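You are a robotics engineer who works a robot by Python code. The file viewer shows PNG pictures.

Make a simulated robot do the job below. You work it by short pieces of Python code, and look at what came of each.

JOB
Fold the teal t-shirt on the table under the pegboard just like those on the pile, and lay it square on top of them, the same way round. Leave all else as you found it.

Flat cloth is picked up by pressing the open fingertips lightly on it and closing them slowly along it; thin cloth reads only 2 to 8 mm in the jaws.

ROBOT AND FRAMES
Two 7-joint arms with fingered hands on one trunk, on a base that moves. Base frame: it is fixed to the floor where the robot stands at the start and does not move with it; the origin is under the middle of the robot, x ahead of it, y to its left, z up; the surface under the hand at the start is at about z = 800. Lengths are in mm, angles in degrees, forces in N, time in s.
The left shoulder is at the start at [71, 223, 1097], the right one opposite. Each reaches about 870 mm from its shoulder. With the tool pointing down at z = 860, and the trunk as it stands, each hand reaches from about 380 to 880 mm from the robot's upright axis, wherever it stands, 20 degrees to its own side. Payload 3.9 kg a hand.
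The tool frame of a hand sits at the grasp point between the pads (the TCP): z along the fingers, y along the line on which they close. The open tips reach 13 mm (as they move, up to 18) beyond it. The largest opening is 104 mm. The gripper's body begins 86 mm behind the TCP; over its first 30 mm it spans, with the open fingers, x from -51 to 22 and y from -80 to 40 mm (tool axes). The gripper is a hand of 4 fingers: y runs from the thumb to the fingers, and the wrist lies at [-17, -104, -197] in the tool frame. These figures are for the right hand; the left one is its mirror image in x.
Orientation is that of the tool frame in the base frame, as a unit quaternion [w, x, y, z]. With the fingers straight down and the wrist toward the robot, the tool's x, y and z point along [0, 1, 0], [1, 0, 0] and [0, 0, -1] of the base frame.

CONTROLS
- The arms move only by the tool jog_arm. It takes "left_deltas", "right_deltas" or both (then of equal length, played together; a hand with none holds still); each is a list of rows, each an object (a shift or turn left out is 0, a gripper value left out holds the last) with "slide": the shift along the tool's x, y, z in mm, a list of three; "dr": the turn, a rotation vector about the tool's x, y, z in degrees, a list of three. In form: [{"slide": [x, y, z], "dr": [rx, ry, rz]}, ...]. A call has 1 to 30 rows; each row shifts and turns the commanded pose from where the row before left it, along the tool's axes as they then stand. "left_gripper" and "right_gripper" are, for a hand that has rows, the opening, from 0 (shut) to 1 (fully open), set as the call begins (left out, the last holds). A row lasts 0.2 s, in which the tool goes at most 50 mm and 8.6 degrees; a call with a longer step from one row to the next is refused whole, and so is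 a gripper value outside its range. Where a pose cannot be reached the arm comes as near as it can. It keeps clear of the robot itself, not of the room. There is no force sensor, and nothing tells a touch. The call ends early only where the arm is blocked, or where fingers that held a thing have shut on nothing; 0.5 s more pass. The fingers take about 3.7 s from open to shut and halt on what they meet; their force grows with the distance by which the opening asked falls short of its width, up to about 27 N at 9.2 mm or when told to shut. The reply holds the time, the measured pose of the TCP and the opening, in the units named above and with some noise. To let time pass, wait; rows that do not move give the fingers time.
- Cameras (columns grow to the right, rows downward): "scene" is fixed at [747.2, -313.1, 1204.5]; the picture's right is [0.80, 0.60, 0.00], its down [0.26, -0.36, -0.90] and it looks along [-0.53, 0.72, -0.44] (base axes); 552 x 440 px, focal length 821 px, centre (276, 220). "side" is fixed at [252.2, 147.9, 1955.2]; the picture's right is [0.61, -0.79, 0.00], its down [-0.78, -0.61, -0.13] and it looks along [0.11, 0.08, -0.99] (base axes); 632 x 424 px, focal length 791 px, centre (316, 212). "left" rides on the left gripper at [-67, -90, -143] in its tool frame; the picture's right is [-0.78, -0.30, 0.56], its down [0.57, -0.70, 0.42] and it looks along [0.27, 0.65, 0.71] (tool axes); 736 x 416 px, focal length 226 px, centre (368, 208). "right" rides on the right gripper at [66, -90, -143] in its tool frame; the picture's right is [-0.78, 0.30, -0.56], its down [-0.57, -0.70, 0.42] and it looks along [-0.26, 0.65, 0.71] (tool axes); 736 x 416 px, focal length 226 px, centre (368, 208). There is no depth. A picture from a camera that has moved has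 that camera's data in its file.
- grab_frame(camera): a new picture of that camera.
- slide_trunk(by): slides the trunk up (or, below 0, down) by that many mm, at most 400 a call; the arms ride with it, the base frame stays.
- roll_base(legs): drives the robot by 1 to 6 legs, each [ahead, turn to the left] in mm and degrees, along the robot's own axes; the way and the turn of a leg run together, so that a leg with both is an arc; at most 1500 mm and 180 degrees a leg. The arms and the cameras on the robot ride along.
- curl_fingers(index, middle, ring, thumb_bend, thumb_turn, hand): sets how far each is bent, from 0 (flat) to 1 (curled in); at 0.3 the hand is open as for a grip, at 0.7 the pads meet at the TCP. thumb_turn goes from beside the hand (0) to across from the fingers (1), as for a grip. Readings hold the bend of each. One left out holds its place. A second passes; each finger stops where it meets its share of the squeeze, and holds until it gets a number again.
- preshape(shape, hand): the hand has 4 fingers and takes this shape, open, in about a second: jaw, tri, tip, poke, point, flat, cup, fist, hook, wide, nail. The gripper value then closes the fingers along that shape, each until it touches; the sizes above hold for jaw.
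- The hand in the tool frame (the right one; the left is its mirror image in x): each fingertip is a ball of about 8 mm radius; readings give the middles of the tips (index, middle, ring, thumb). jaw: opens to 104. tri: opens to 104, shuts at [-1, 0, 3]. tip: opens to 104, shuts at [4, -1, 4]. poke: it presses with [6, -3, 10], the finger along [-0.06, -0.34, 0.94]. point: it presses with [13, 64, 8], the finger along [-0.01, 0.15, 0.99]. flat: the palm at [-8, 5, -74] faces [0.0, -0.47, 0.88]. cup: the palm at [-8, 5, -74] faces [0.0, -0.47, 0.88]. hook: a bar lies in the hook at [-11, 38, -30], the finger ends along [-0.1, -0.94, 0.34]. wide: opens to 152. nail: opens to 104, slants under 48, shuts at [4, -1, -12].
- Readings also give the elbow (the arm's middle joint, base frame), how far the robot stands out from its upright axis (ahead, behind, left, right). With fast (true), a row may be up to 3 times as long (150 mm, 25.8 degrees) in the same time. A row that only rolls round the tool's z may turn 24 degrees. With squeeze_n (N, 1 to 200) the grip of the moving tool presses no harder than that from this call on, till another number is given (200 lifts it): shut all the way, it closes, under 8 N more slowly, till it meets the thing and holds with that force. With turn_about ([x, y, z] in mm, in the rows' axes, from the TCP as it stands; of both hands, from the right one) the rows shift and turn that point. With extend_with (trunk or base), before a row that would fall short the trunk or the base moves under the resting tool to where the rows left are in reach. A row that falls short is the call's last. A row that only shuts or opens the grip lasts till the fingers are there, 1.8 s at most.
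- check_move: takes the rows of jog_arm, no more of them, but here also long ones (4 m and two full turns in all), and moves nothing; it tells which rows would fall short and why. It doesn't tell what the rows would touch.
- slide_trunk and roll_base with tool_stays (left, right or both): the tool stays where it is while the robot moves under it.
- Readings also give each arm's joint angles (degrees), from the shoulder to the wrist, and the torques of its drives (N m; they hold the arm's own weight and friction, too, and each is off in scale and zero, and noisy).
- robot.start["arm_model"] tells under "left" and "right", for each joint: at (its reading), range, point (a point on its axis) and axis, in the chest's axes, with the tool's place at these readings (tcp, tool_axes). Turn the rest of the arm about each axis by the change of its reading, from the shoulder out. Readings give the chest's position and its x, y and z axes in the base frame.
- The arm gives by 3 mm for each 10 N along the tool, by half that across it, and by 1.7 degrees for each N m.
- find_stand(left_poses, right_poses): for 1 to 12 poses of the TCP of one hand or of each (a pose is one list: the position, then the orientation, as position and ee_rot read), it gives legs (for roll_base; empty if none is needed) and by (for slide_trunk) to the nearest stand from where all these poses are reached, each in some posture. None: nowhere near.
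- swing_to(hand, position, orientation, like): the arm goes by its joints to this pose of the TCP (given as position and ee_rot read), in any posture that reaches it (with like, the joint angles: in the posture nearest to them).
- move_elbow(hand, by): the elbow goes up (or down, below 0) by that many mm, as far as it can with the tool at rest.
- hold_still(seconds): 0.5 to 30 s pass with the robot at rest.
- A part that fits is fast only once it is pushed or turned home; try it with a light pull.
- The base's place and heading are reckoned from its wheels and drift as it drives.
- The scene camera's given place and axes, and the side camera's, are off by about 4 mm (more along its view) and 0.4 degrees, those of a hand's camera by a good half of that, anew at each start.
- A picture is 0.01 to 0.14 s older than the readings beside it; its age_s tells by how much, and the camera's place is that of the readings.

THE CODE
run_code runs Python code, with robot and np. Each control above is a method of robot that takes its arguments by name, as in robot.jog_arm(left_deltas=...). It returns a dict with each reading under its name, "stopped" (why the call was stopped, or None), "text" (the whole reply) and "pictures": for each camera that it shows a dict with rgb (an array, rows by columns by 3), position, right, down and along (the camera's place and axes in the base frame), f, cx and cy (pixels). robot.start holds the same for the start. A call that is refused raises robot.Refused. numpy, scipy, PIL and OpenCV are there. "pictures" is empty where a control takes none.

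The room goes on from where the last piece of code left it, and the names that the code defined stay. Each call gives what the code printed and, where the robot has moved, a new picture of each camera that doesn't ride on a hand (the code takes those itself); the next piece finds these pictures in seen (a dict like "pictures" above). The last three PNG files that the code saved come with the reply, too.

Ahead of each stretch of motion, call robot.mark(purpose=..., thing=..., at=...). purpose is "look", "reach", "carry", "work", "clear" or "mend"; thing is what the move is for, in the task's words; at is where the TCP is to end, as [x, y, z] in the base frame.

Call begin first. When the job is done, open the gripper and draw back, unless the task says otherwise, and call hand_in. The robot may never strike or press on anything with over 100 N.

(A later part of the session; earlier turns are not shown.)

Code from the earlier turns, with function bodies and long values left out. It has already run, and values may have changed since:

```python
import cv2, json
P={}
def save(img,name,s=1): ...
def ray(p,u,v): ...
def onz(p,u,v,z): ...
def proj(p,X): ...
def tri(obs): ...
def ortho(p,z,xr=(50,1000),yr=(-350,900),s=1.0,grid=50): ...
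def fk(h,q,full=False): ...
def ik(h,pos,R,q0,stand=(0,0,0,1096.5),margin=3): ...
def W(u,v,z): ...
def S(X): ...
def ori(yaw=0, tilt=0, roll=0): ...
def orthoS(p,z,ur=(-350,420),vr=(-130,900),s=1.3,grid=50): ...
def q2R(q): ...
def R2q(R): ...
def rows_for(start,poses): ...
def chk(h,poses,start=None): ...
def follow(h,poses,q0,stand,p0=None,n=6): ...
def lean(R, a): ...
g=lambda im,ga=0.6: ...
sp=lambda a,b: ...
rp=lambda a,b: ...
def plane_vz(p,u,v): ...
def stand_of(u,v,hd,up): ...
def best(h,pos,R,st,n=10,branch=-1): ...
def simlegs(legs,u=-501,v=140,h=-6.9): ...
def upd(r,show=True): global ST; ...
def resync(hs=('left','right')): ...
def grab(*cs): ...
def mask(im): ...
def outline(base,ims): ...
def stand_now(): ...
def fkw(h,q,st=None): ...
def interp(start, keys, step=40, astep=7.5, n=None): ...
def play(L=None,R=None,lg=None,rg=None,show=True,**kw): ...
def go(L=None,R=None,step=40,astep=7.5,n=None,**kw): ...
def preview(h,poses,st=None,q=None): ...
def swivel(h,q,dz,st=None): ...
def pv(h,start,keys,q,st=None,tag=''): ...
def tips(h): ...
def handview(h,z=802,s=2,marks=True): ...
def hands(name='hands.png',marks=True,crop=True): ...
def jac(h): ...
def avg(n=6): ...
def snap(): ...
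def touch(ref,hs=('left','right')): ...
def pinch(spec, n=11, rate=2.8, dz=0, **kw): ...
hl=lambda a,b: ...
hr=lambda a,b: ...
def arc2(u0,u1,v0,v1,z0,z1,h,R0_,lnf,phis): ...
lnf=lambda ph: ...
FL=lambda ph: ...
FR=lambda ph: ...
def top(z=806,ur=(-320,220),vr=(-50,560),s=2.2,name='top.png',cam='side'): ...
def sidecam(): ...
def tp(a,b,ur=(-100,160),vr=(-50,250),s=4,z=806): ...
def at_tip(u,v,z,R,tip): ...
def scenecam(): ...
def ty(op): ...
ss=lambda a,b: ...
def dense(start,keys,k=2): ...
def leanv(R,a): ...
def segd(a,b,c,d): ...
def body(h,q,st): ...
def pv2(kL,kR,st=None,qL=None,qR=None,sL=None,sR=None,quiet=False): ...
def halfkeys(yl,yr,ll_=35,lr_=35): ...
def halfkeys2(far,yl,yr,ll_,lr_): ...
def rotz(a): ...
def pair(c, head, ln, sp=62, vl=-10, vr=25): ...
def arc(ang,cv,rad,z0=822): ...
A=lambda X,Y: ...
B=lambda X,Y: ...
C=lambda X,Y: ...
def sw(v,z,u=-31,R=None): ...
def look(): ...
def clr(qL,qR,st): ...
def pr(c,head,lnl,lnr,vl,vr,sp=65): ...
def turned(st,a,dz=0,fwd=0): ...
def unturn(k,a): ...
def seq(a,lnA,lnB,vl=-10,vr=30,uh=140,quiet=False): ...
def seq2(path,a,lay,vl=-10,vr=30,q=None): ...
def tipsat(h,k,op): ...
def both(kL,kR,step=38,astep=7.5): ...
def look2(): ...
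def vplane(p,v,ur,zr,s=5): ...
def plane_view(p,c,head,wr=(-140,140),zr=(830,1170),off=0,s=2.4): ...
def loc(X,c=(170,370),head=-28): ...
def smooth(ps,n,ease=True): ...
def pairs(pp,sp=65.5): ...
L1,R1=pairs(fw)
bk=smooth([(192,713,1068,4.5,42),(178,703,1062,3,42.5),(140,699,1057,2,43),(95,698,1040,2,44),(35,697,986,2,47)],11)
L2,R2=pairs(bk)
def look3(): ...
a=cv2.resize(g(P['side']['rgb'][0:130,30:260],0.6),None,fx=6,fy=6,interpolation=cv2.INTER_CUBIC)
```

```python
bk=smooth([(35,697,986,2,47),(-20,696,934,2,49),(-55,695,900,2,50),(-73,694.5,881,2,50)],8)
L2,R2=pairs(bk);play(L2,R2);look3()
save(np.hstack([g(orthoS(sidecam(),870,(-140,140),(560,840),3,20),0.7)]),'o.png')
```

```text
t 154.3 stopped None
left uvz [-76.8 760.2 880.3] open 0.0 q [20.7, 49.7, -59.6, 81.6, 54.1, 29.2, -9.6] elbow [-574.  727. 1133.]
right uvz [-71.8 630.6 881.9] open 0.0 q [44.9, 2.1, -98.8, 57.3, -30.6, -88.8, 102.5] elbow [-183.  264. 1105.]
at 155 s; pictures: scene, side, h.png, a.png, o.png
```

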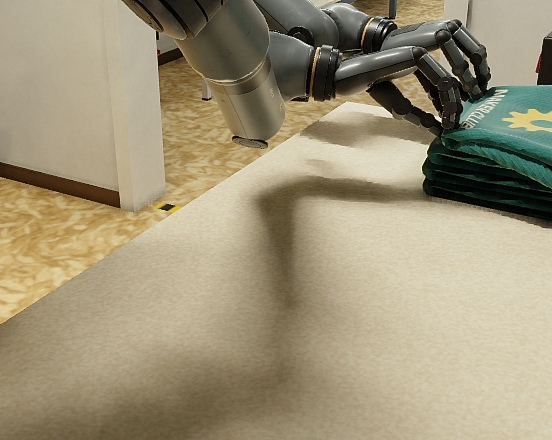

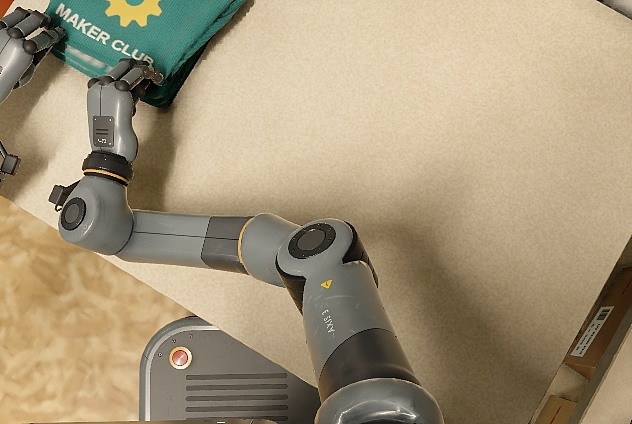

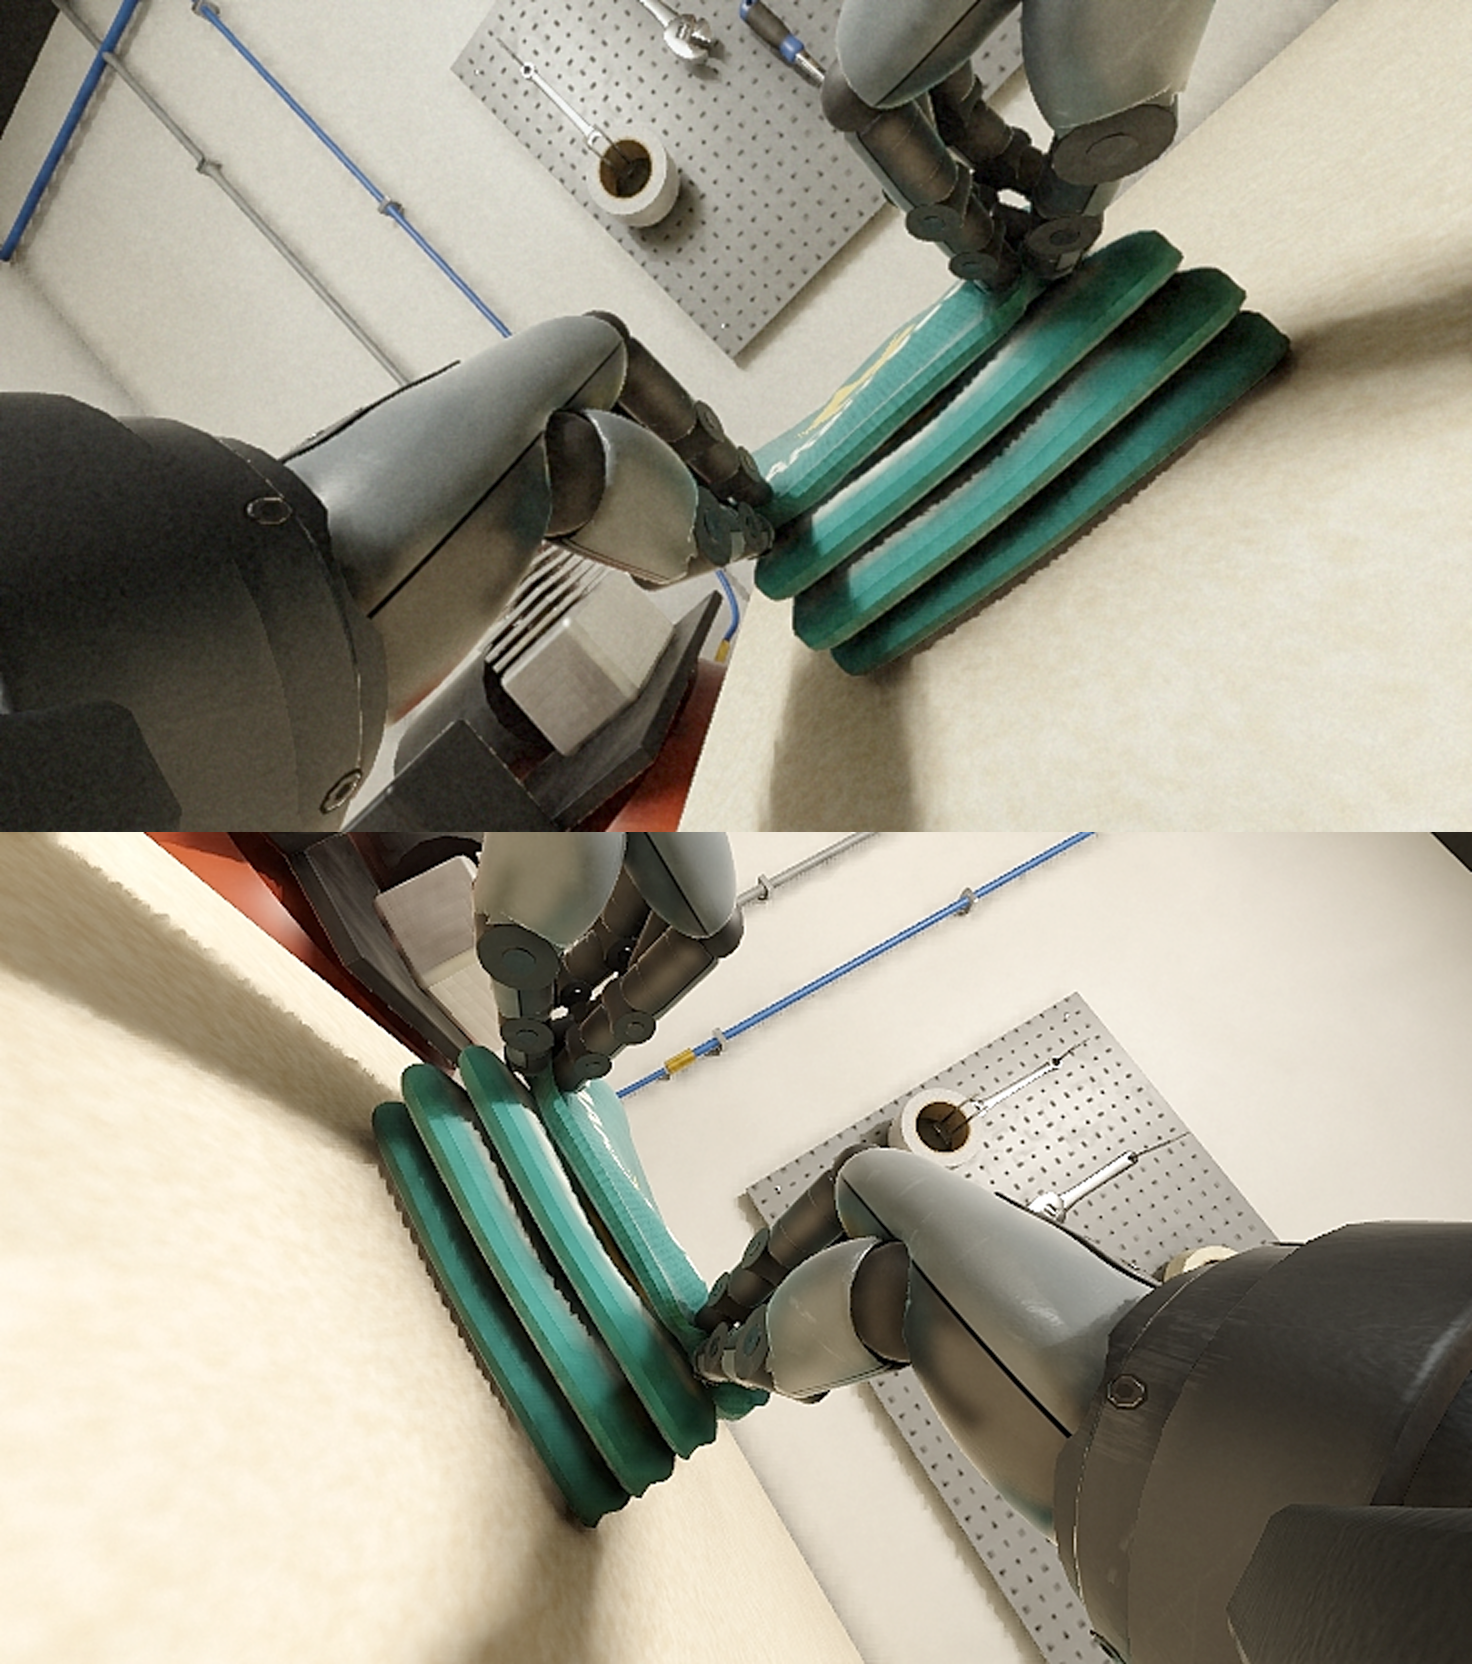

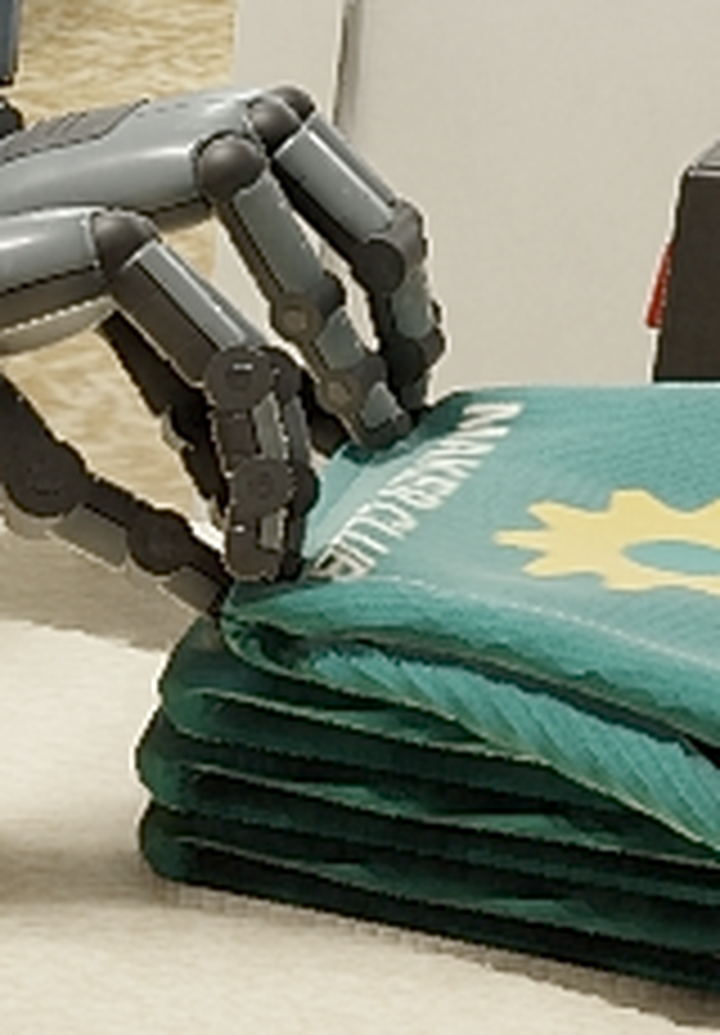

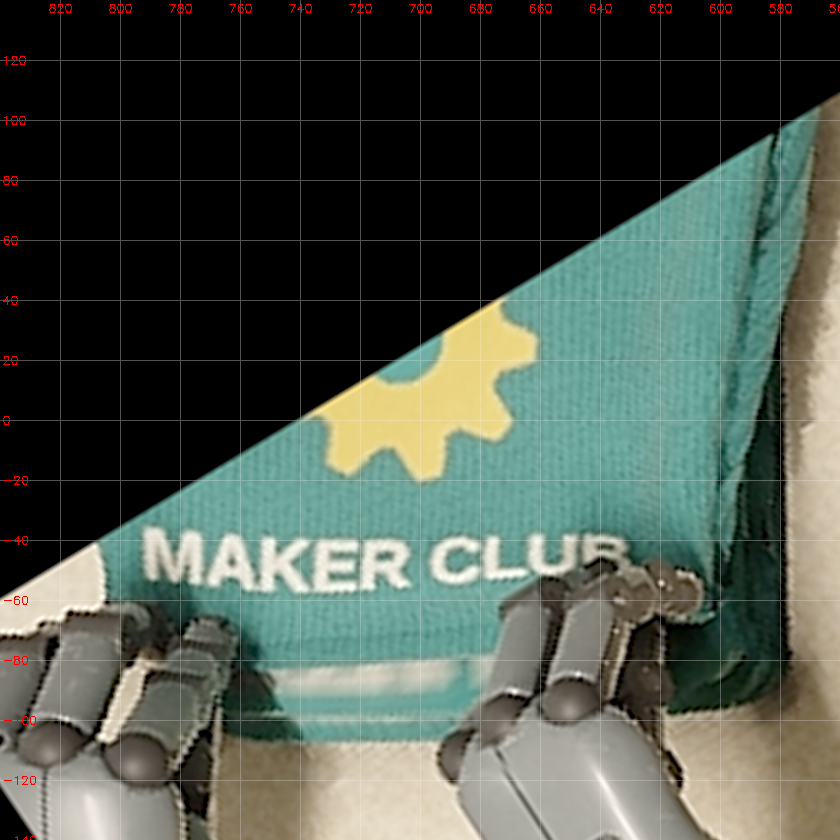

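```python
pp=smooth([(-73,694.5,881,2,50),(-73.5,694.5,886,2,38),(-74,694.5,890,2,24)],5)
L2,R2=pairs(pp);pv2(L2[-1:],R2[-1:])
robot.mark(purpose="look",thing="how the teal t-shirt lies on the pile",at=list(map(float,R2[-1][0])))
play(L2,R2);look3()
save(np.hstack([g(orthoS(p,868,(-120,240),(540,880),2.4,20),0.7) for p in (P['left'],P['right'])]),'o.png')
for h in('left','right'):print(h,S(P[h]['position']).round())
```

```text
[-76. 760. 890.] [-72. 629. 890.] err 0 0 marg (50, 4) (34, 6) clear 29 elL [-578.  731. 1138.] elR [-146.  229. 1114.] minv 229
t 156.2 stopped None
left uvz [-77.6 760.3 890.1] open 0.0 q [17.2, 48.1, -41.0, 93.8, 53.3, -16.8, -10.0] elbow [-581.  722. 1128.]
right uvz [-72.  630.2 890.7] open 0.0 q [44.7, 12.1, -84.9, 77.6, -13.3, -80.5, 92.2] elbow [-145.  231. 1115.]
left [-225.  706.  980.]
right [-233.  638.  977.]
at 156 s; pictures: scene, side, h.png, a.png, o.png
```

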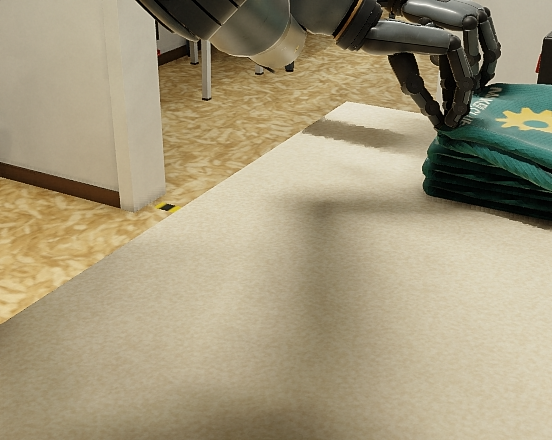

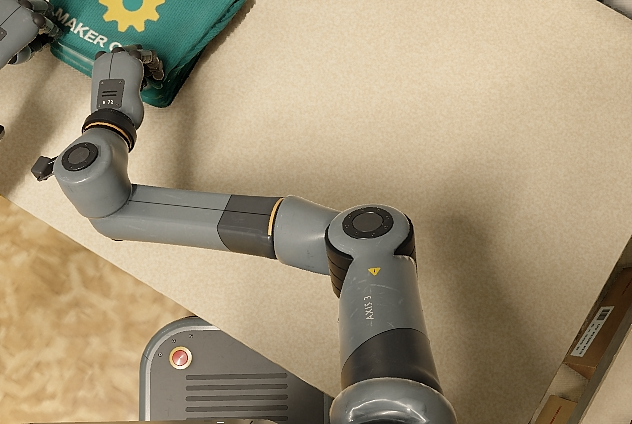

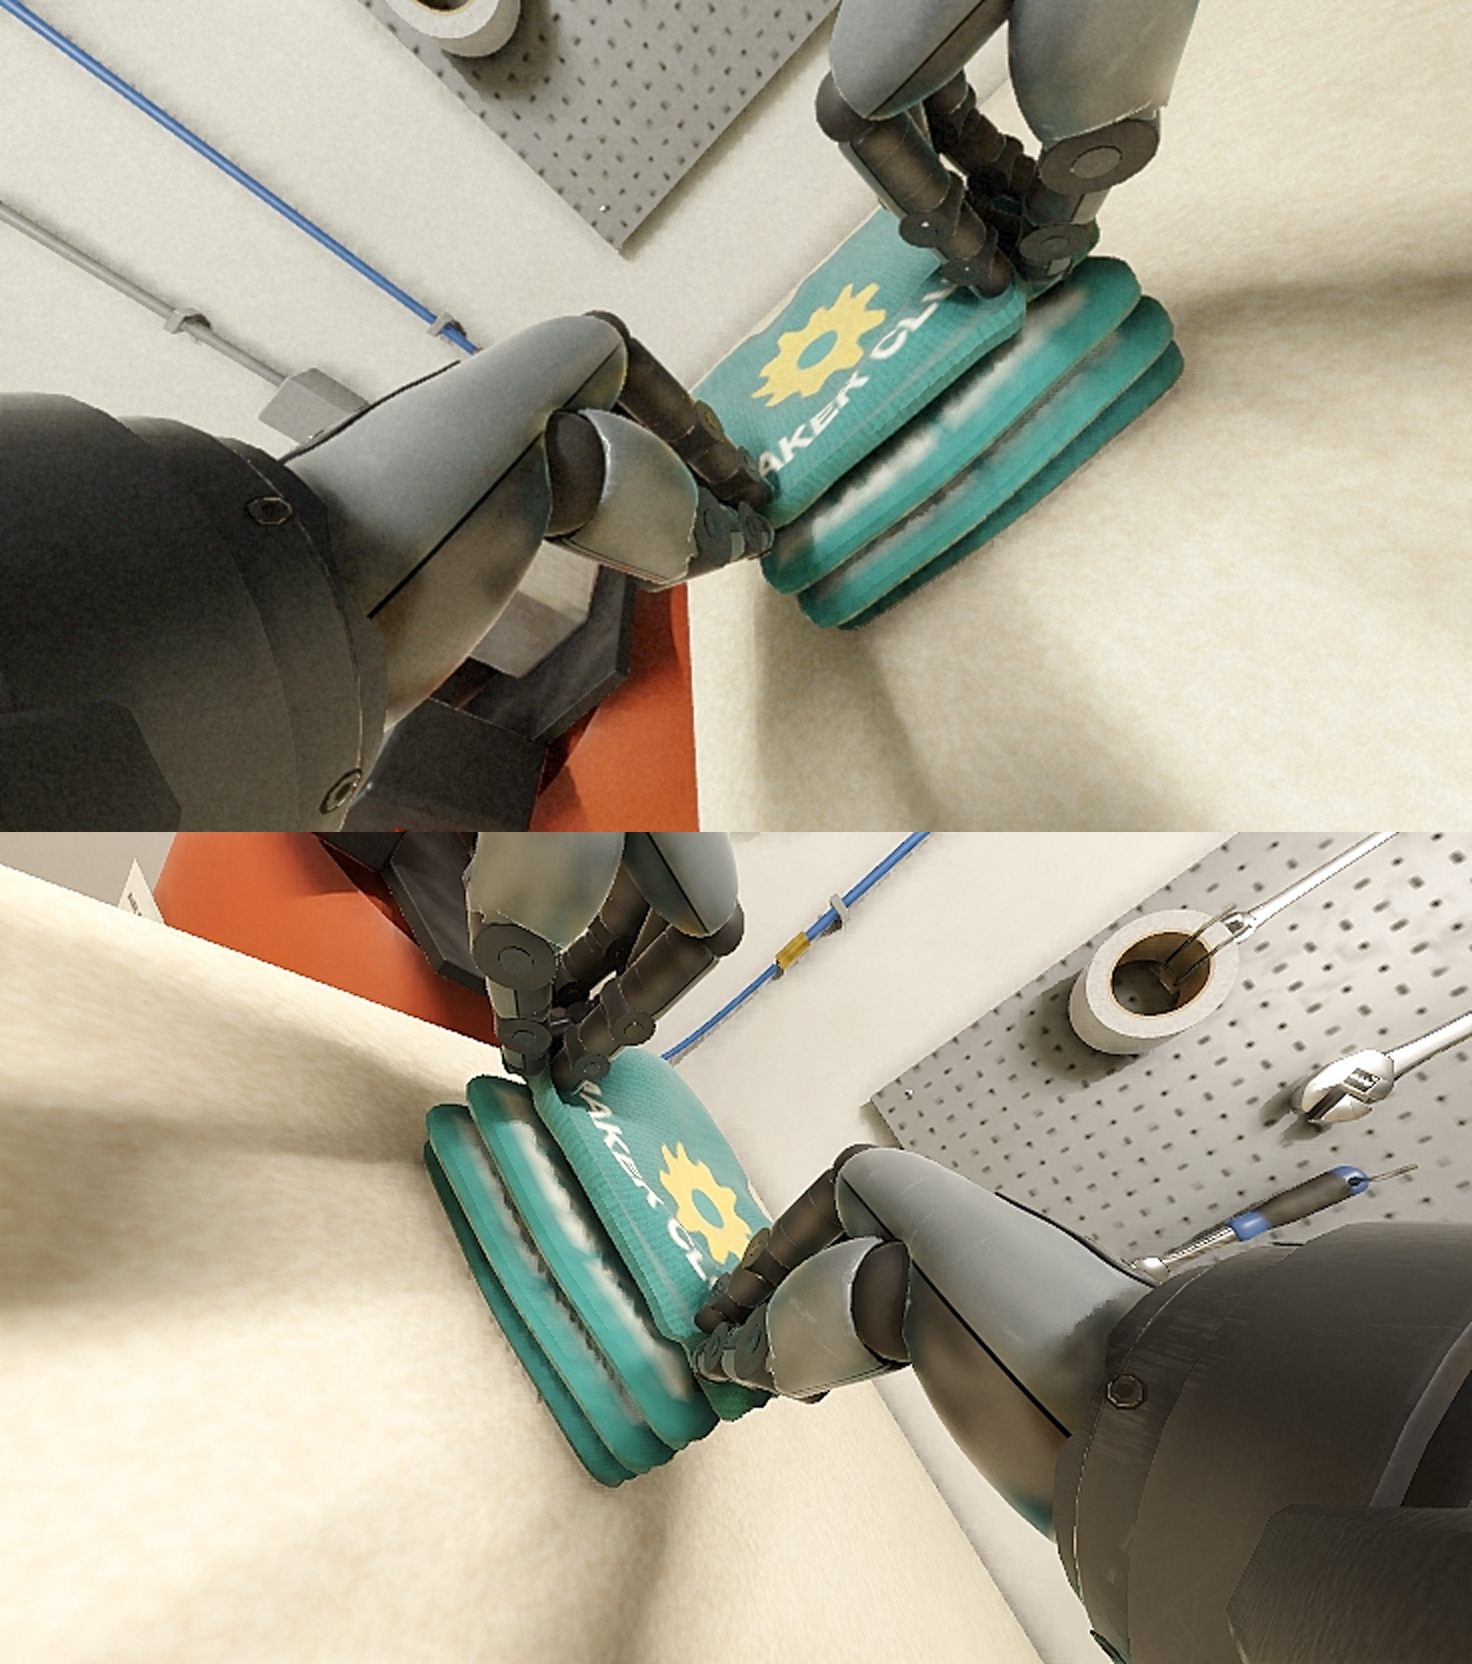

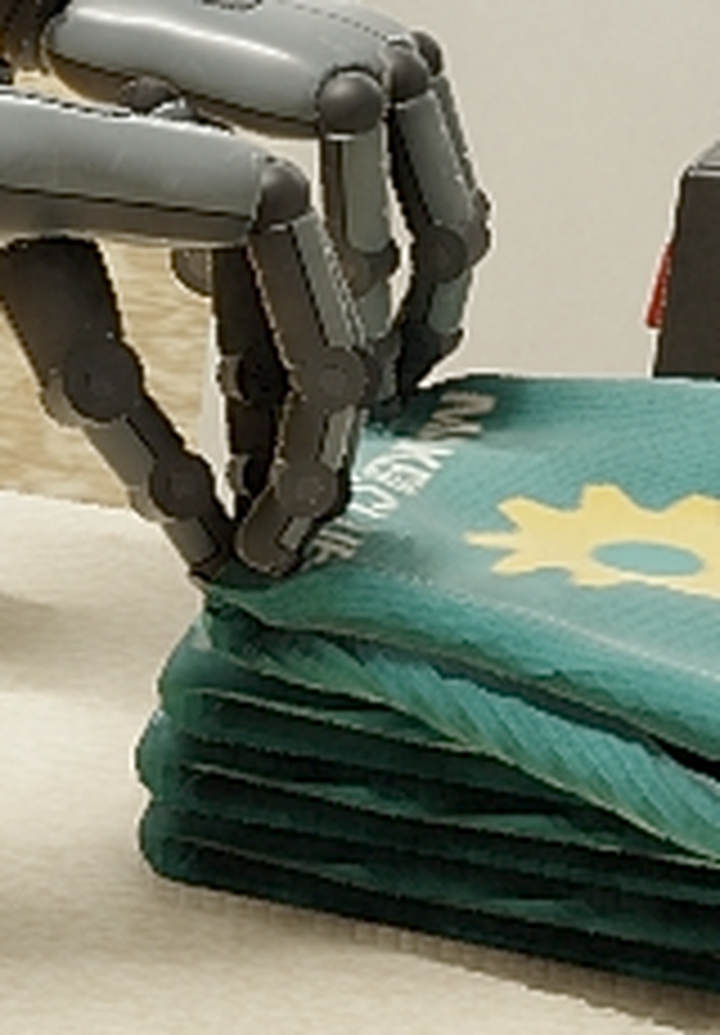

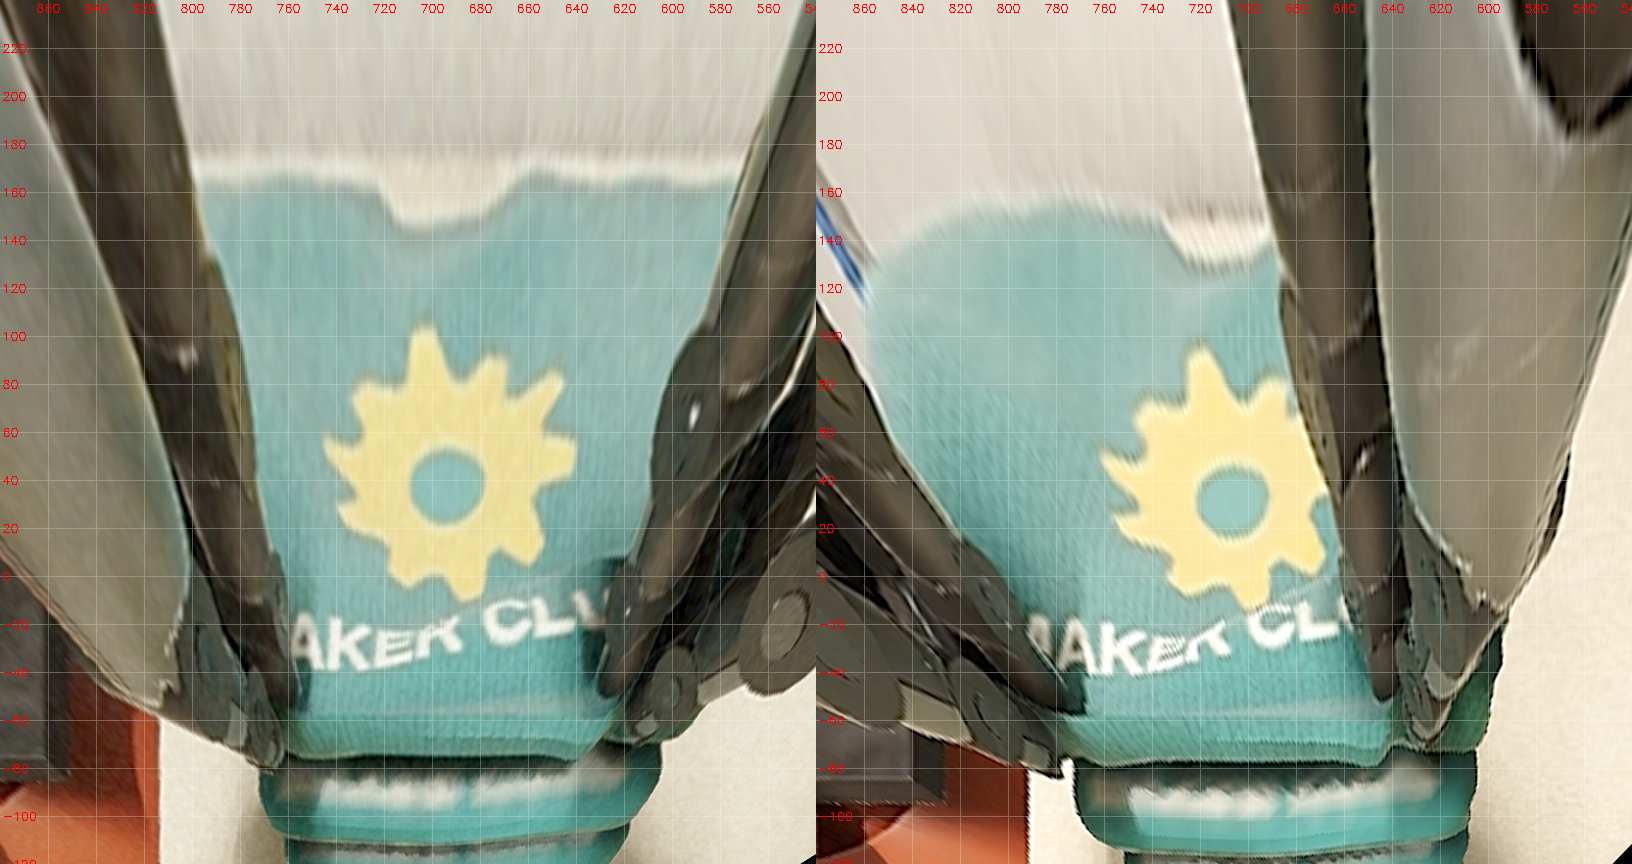

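```python
robot.mark(purpose="carry",thing="folded teal t-shirt onto the pile",at=list(map(float,W(-87,627,880))))
pp=smooth([(-74,694.5,890,2,24),(-83,693,884,3.5,33),(-92,691.5,879,5,41)],5)
L2,R2=pairs(pp);play(L2,R2,show=False)
grab('side');save(g(orthoS(sidecam(),868,(-140,140),(560,840),3,20),0.7),'o.png')
grab('scene');save(g(P['scene']['rgb'][0:230,392:552],0.7),'a.png',4.5)
for h in('left','right'):print(h,[S(t).round(1).tolist() for t in tips(h)])
```

```text
left [[-93.5, 750.7, 879.3], [-93.9, 767.6, 881.8], [-99.7, 786.3, 884.1], [-105.1, 759.4, 870.9]]
right [[-82.1, 636.6, 877.8], [-74.9, 620.7, 883.5], [-73.1, 603.0, 890.5], [-89.0, 622.5, 872.2]]
at 158 s; pictures: scene, side, o.png, a.png
```

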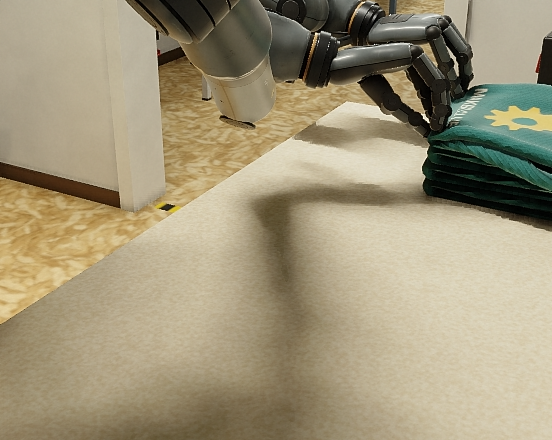

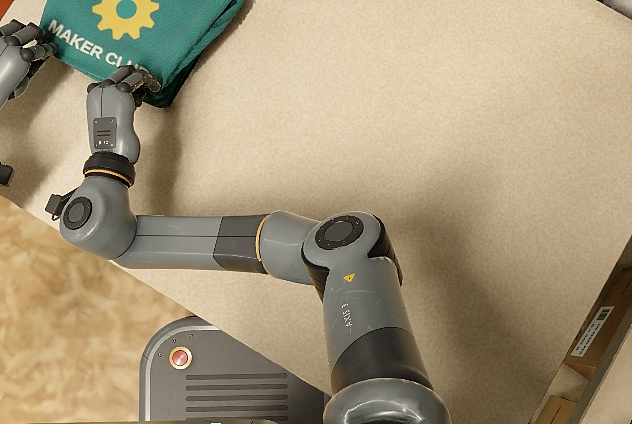

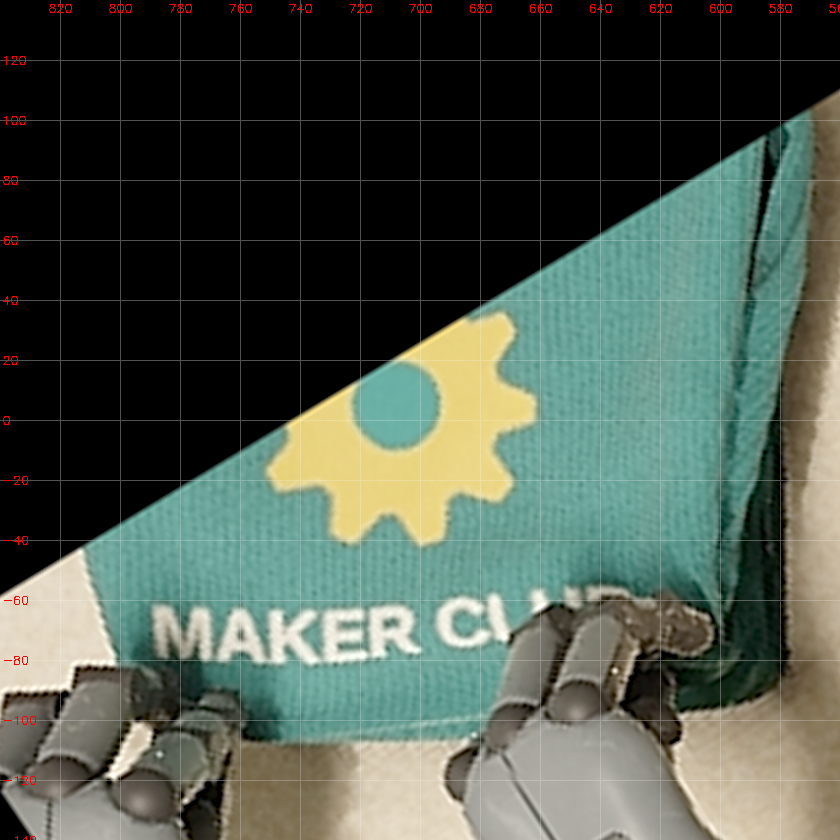

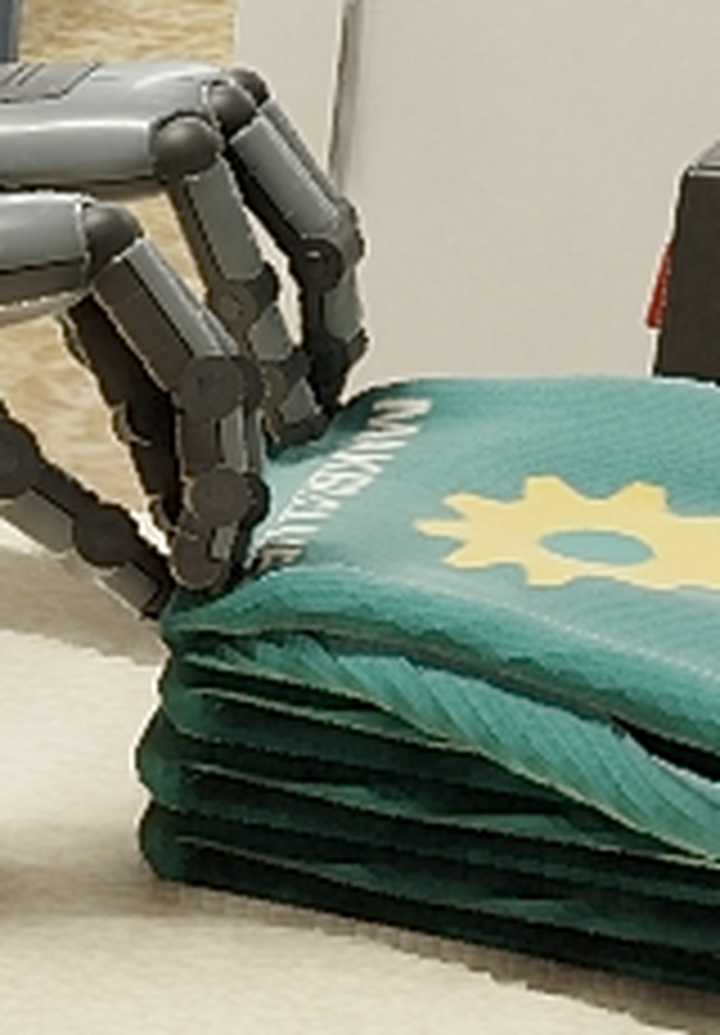

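```python
def camfrom(h,k):
    p=P[h];T,R=np.array(ST_[h][0]),ST_[h][1]
    M=k[1]@R.T
    return dict(position=k[0]+M@(np.array(p['position'])-T),right=M@np.array(p['right']),down=M@np.array(p['down']),along=M@np.array(p['along']),f=p['f'],cx=p['cx'],cy=p['cy'])
kk=pair((-74,694.5,890),2,24,65.5,-10,30);ST_={'left':kk[0],'right':kk[1]}
c150=pair((35,697,986),2,47,65.5,-10,30);c143=pair((34,694,1145),1.5,42,65.5,-10,30);c155=pair((-73,694.5,881),2,50,65.5,-10,30);c146=pair((192,713,1068),4.5,42,65.5,-10,30)
Rr=lambda c,x,y:(camfrom('right',c[1]),x/2,(y-832)/2)
Ll=lambda c,x,y:(camfrom('left',c[0]),x/2,y/2)
for nm,obs in(('head near corner',[Rr(c150,272,872),Rr(c143,97,1020)]),('head far corner',[Rr(c150,402,982),Rr(c143,272,1082)]),('head bottom near',[Rr(c150,158,952),Rr(c143,0,1103)]),('head bottom far',[Rr(c150,318,1042),Rr(c143,203,1143)]),('plate far corner',[Rr(c150,370,1113),Rr(c146,103,1115),Ll(c150,766,722)]),('fin top far',[Rr(c143,357,1022),Ll(c150,555,637)])):
    X,e=tri(obs);print(nm,S(X).round(),e)
```

```text
head near corner [  84. 1010.  890.] [array([0.7, 0.7]), array([-0.9, -0.5])]
head far corner [ 181. 1010.  893.] [array([0.5, 0.5]), array([-0.6, -0.4])]
head bottom near [ 78. 993. 813.] [array([0.2, 0.2]), array([-0.4, -0.1])]
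head bottom far [ 182. 1002.  810.] [array([0.8, 0.7]), array([-0.9, -0.5])]
plate far corner [215. 949. 806.] [array([3.6, 1.7]), array([-2.4,  2.7]), array([-2.8,  2.7])]
fin top far [ 177. 1002.  987.] [array([0.6, 0.9]), array([-0.8,  0.5])]
at 158 s; pictures: none, as the robot has not moved
```

```python
robot.mark(purpose="clear",thing="folded teal t-shirt on the pile",at=list(map(float,W(0,560,985))))
pp=[(-92.5,691.5,880,5,41),(-93.5,691.5,883,5,41),(-95,691.5,888,5,41),(-98,691.5,896,5,41),(-103,691.5,908,5,40),(-106,691.5,928,5,37)]
L2,R2=pairs(pp)
kL=[(W(-75,795,972),lean(ori(-15),22)),(W(0,850,990),lean(ori(-25),8))]
kR=[(W(-70,595,972),lean(ori(38),22)),(W(0,560,990),lean(ori(42),8))]
pv2([L2[-1]]+kL,[R2[-1]]+kR)
L3=interp(L2[-1],kL,n=7);R3=interp(R2[-1],kR,n=7)
play(L2+L3,R2+R3,lg=0.3,rg=0.3);look3()
save(np.hstack([g(orthoS(p,865,(-130,220),(540,880),2.4,20),0.7) for p in (P['left'],P['right'])]),'o.png')
for h in('left','right'):print(h,S(P[h]['position']).round())
```

```text
[-112.  757.  928.] [-100.  626.  928.] err 0 0 marg (40, 4) (25, 6) clear 30 elL [-643.  696. 1116.] elR [-145.  235. 1117.] minv 235
[-75. 795. 972.] [-70. 595. 972.] err 0 0 marg (46, 4) (28, 6) clear 62 elL [-575.  765. 1191.] elR [-104.  187. 1139.] minv 187
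[  0. 850. 990.] [  0. 560. 990.] err 0 0 marg (54, 4) (37, 4) clear 163 elL [-423.  746. 1222.] elR [ -75.  129. 1169.] minv 129
t 161.5 stopped None
left uvz [ -1.6 851.2 991. ] open 31.6 q [55.5, 42.8, -45.5, 56.7, 96.1, -53.4, -50.6] elbow [-426.  750. 1228.]
right uvz [3.000e-01 5.610e+02 9.897e+02] open 29.4 q [45.7, 37.7, -67.0, 106.4, 14.2, -73.5, 68.0] elbow [ -77.  130. 1167.]
left [-130.  829. 1117.]
right [-131.  550. 1116.]
at 162 s; pictures: scene, side, h.png, a.png, o.png
```

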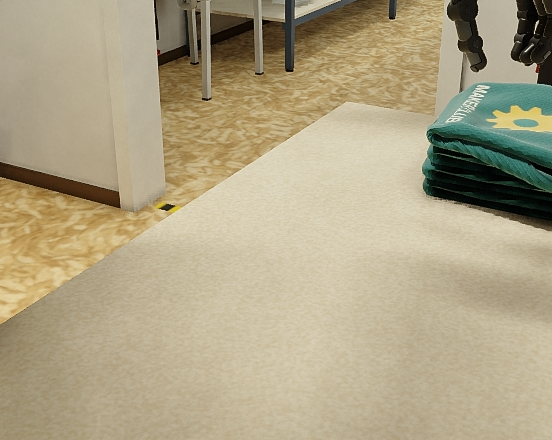

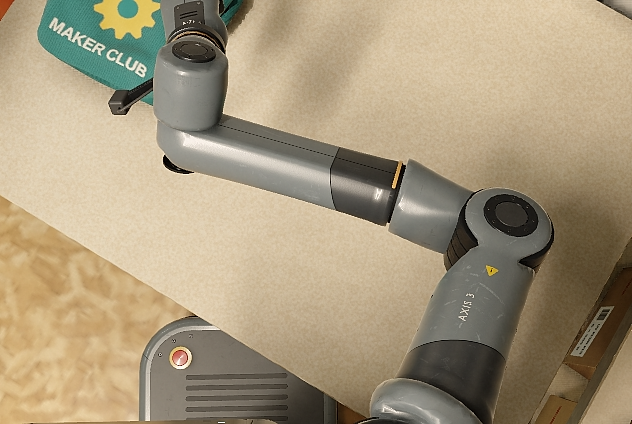

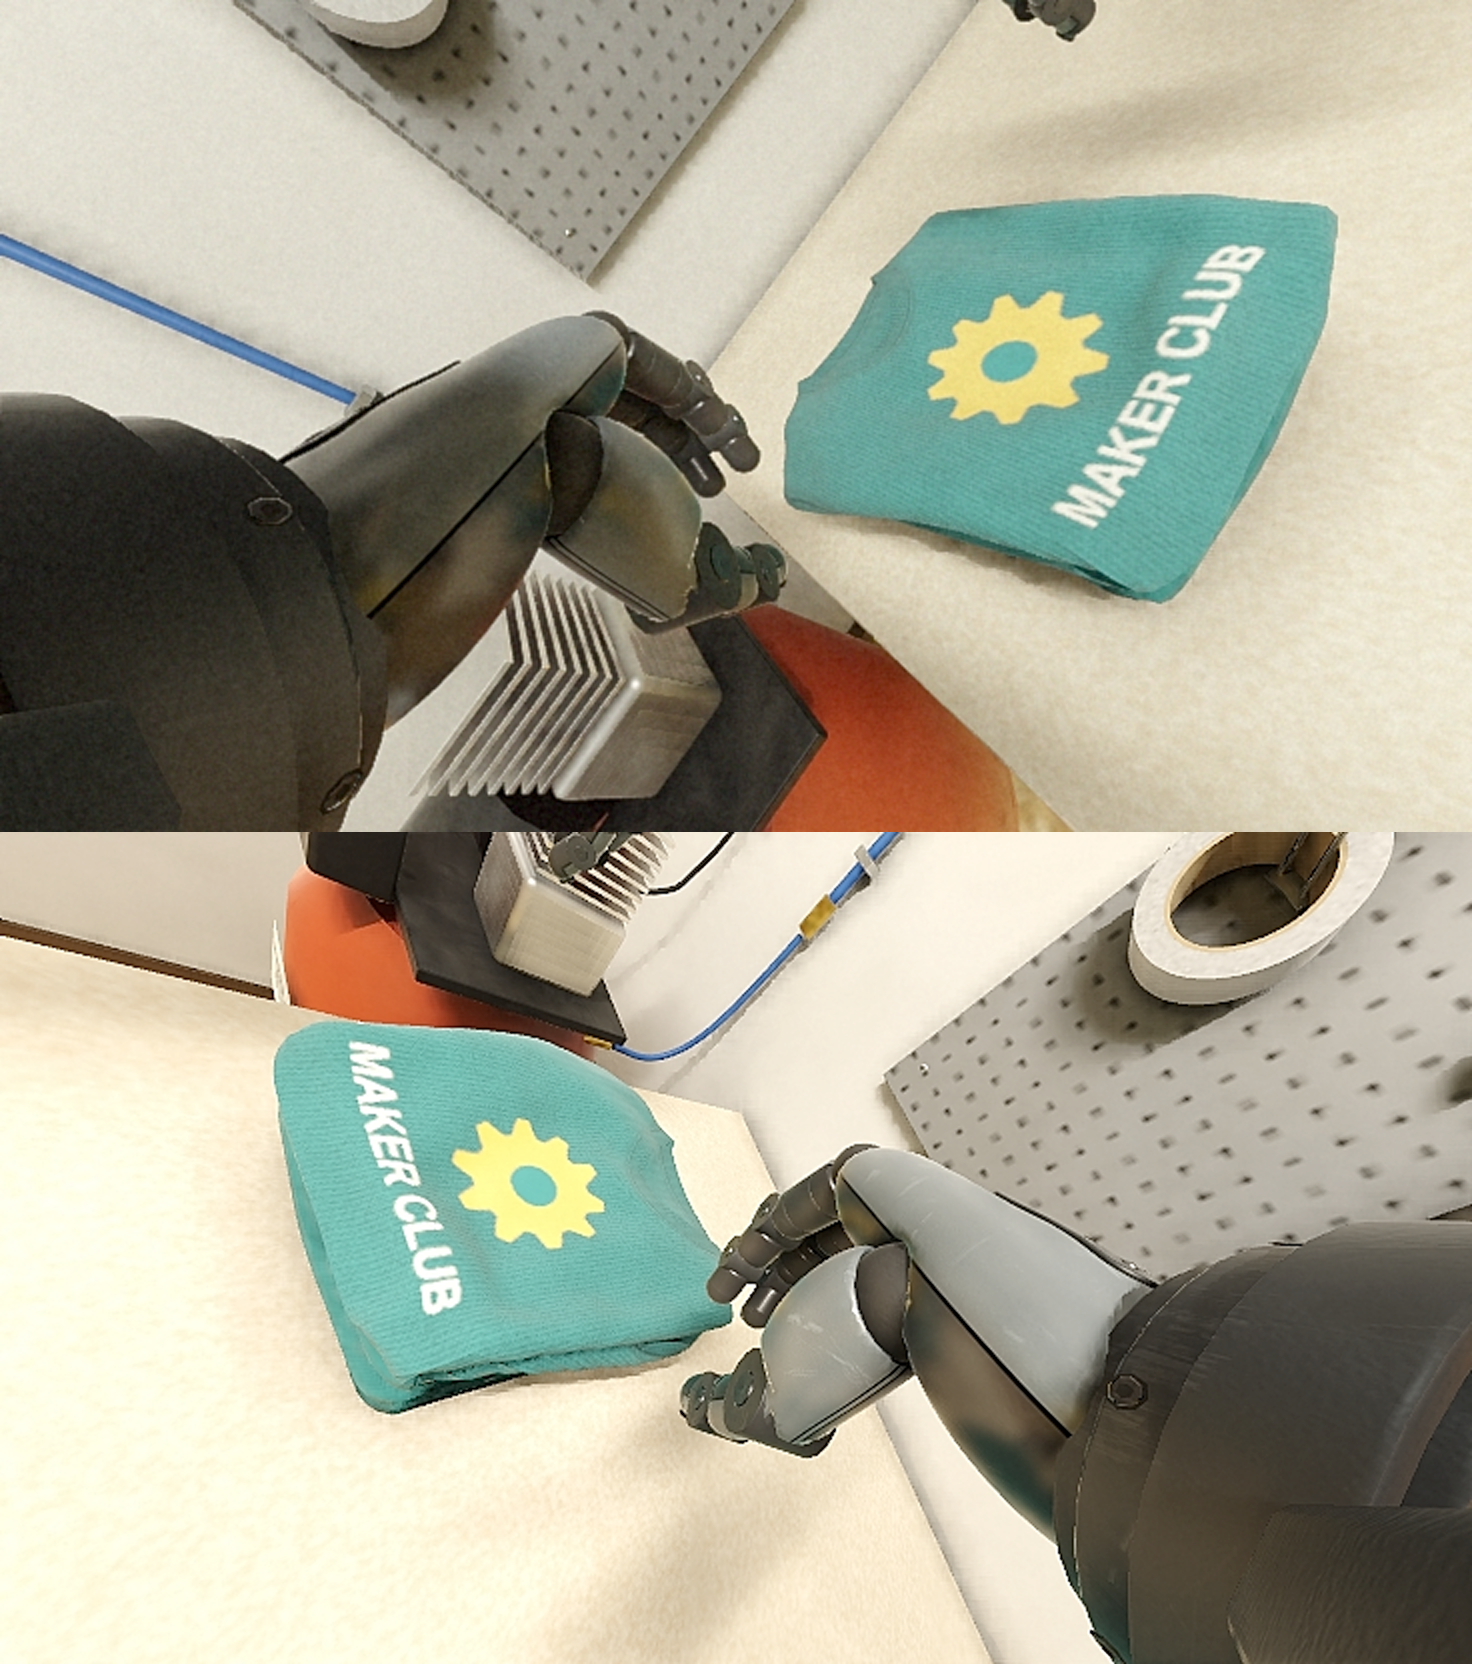

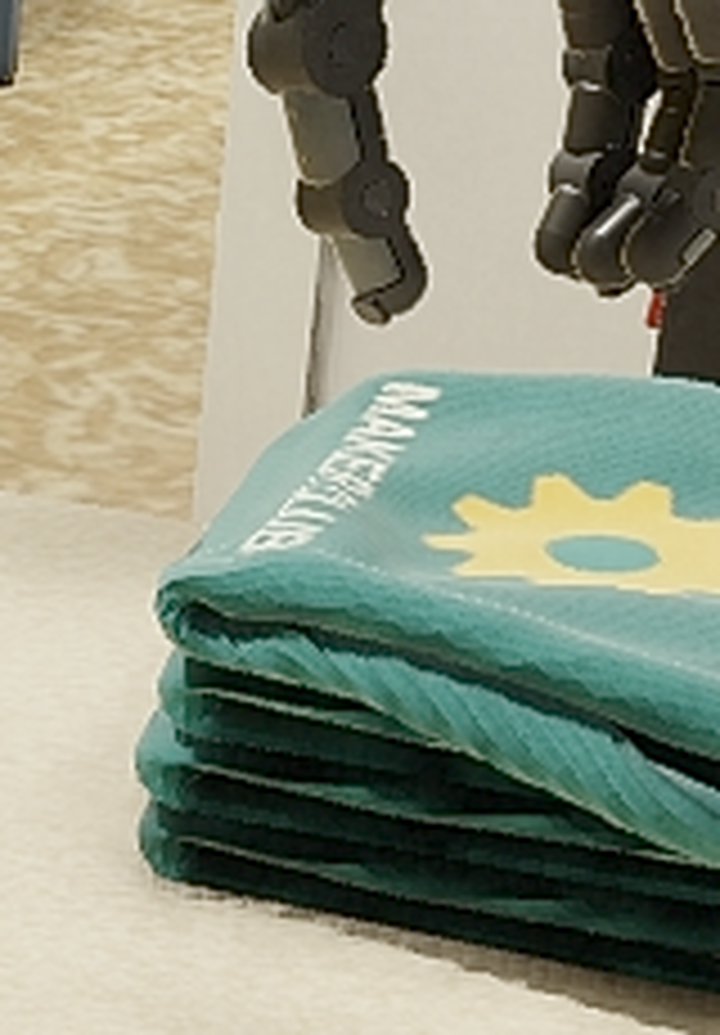

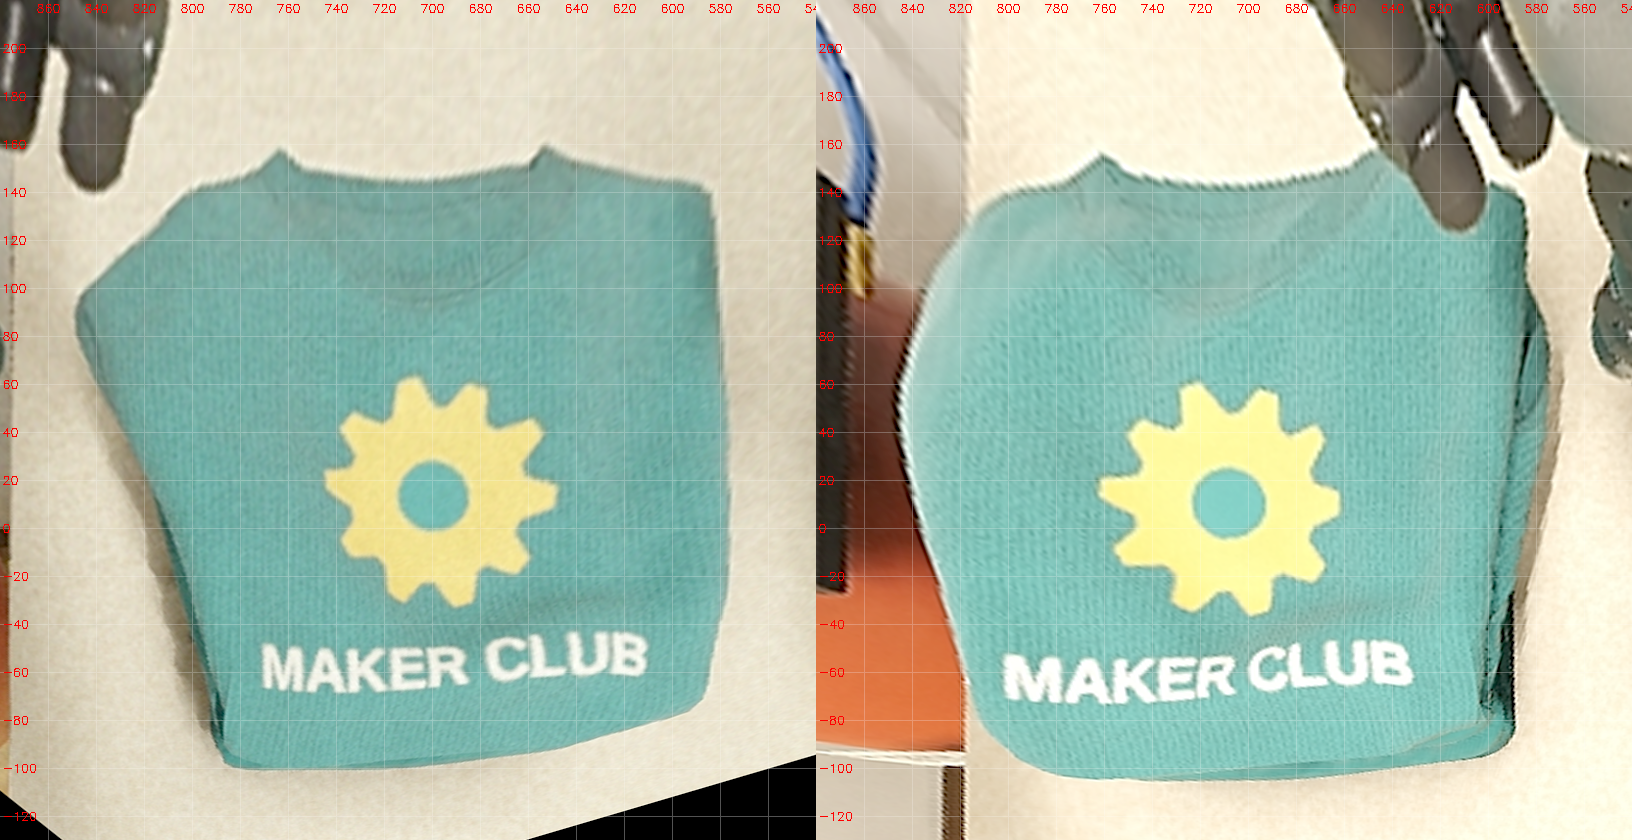

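```python
PA={h:dict(P[h]) for h in P}
def hp(u,v,z,yaw,ln,roll=0):return (W(u,v,z),rotz(yaw)@lean(ori(0,0,roll),ln))
for k in (hp(0,885,915,-25,35),hp(-10,890,910,-20,40),hp(10,890,925,-30,25),hp(-40,890,900,-25,40)):
    print('cam',S(k[0]+k[1]@[-67,-90,-143]).round(),'wrist',S(k[0]+k[1]@[17,-104,-197]).round())
    pv2([k],[hp(40,530,905,62,28)])
for nm,obs in(('M top-left',[Ll0:=(PA['left'],1054/2,508/2),(PA['right'],390/2,(1042-832)/2)]),('M bot-left',[(PA['left'],1090/2,527/2),(PA['right'],351/2,(1042-832)/2)]),('gear c',[(PA['left'],1010/2,361/2),(PA['right'],535/2,(1186-832)/2)]),('B end',[(PA['left'],1245/2,243/2),(PA['right'],443/2,(1316-832)/2)]),('neck L',[(PA['left'],798/2,382/2),(PA['right'],673/2,(1140-832)/2)])):
    X,e=tri(obs);print(nm,S(X).round(),e)
```

```text
cam [-169.  890.  981.] wrist [-172.  984. 1017.]
[  0. 885. 915.] [ 40. 530. 905.] err 28 0 marg (18, 4) (53, 4) clear 254 elL [-388.  707. 1194.] elR [-146.   42. 1107.] minv 42
cam [-184.  882.  962.] wrist [-198.  977.  994.]
[-10. 890. 910.] [ 40. 530. 905.] err 22 0 marg (18, 4) (53, 4) clear 255 elL [-397.  707. 1182.] elR [-146.   42. 1107.] minv 42
cam [-146.  903. 1017.] wrist [-135.  993. 1060.]
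[ 10. 890. 925.] [ 40. 530. 905.] err 35 0 marg (18, 4) (53, 4) clear 254 elL [-374.  708. 1213.] elR [-146.   42. 1107.] minv 42
cam [-214.  897.  952.] wrist [-220.  993.  984.]
[-40. 890. 900.] [ 40. 530. 905.] err 25 0 marg (18, 4) (53, 4) clear 256 elL [-408.  713. 1179.] elR [-146.   42. 1107.] minv 42
M top-left [-59. 777. 894.] [array([0.7, 0.4]), array([ 0.6, -0. ])]
M bot-left [-74. 776. 889.] [array([2.8, 1.4]), array([2.5, 0.1])]
gear c [  8. 703. 872.] [array([0.3, 0.1]), array([ 0.3, -0.1])]
B end [-60. 624. 881.] [array([2.9, 0.5]), array([ 2.4, -0.6])]
neck L [159. 763. 863.] [array([0.1, 0.1]), array([ 0.1, -0.1])]
at 162 s; pictures: none, as the robot has not moved
```

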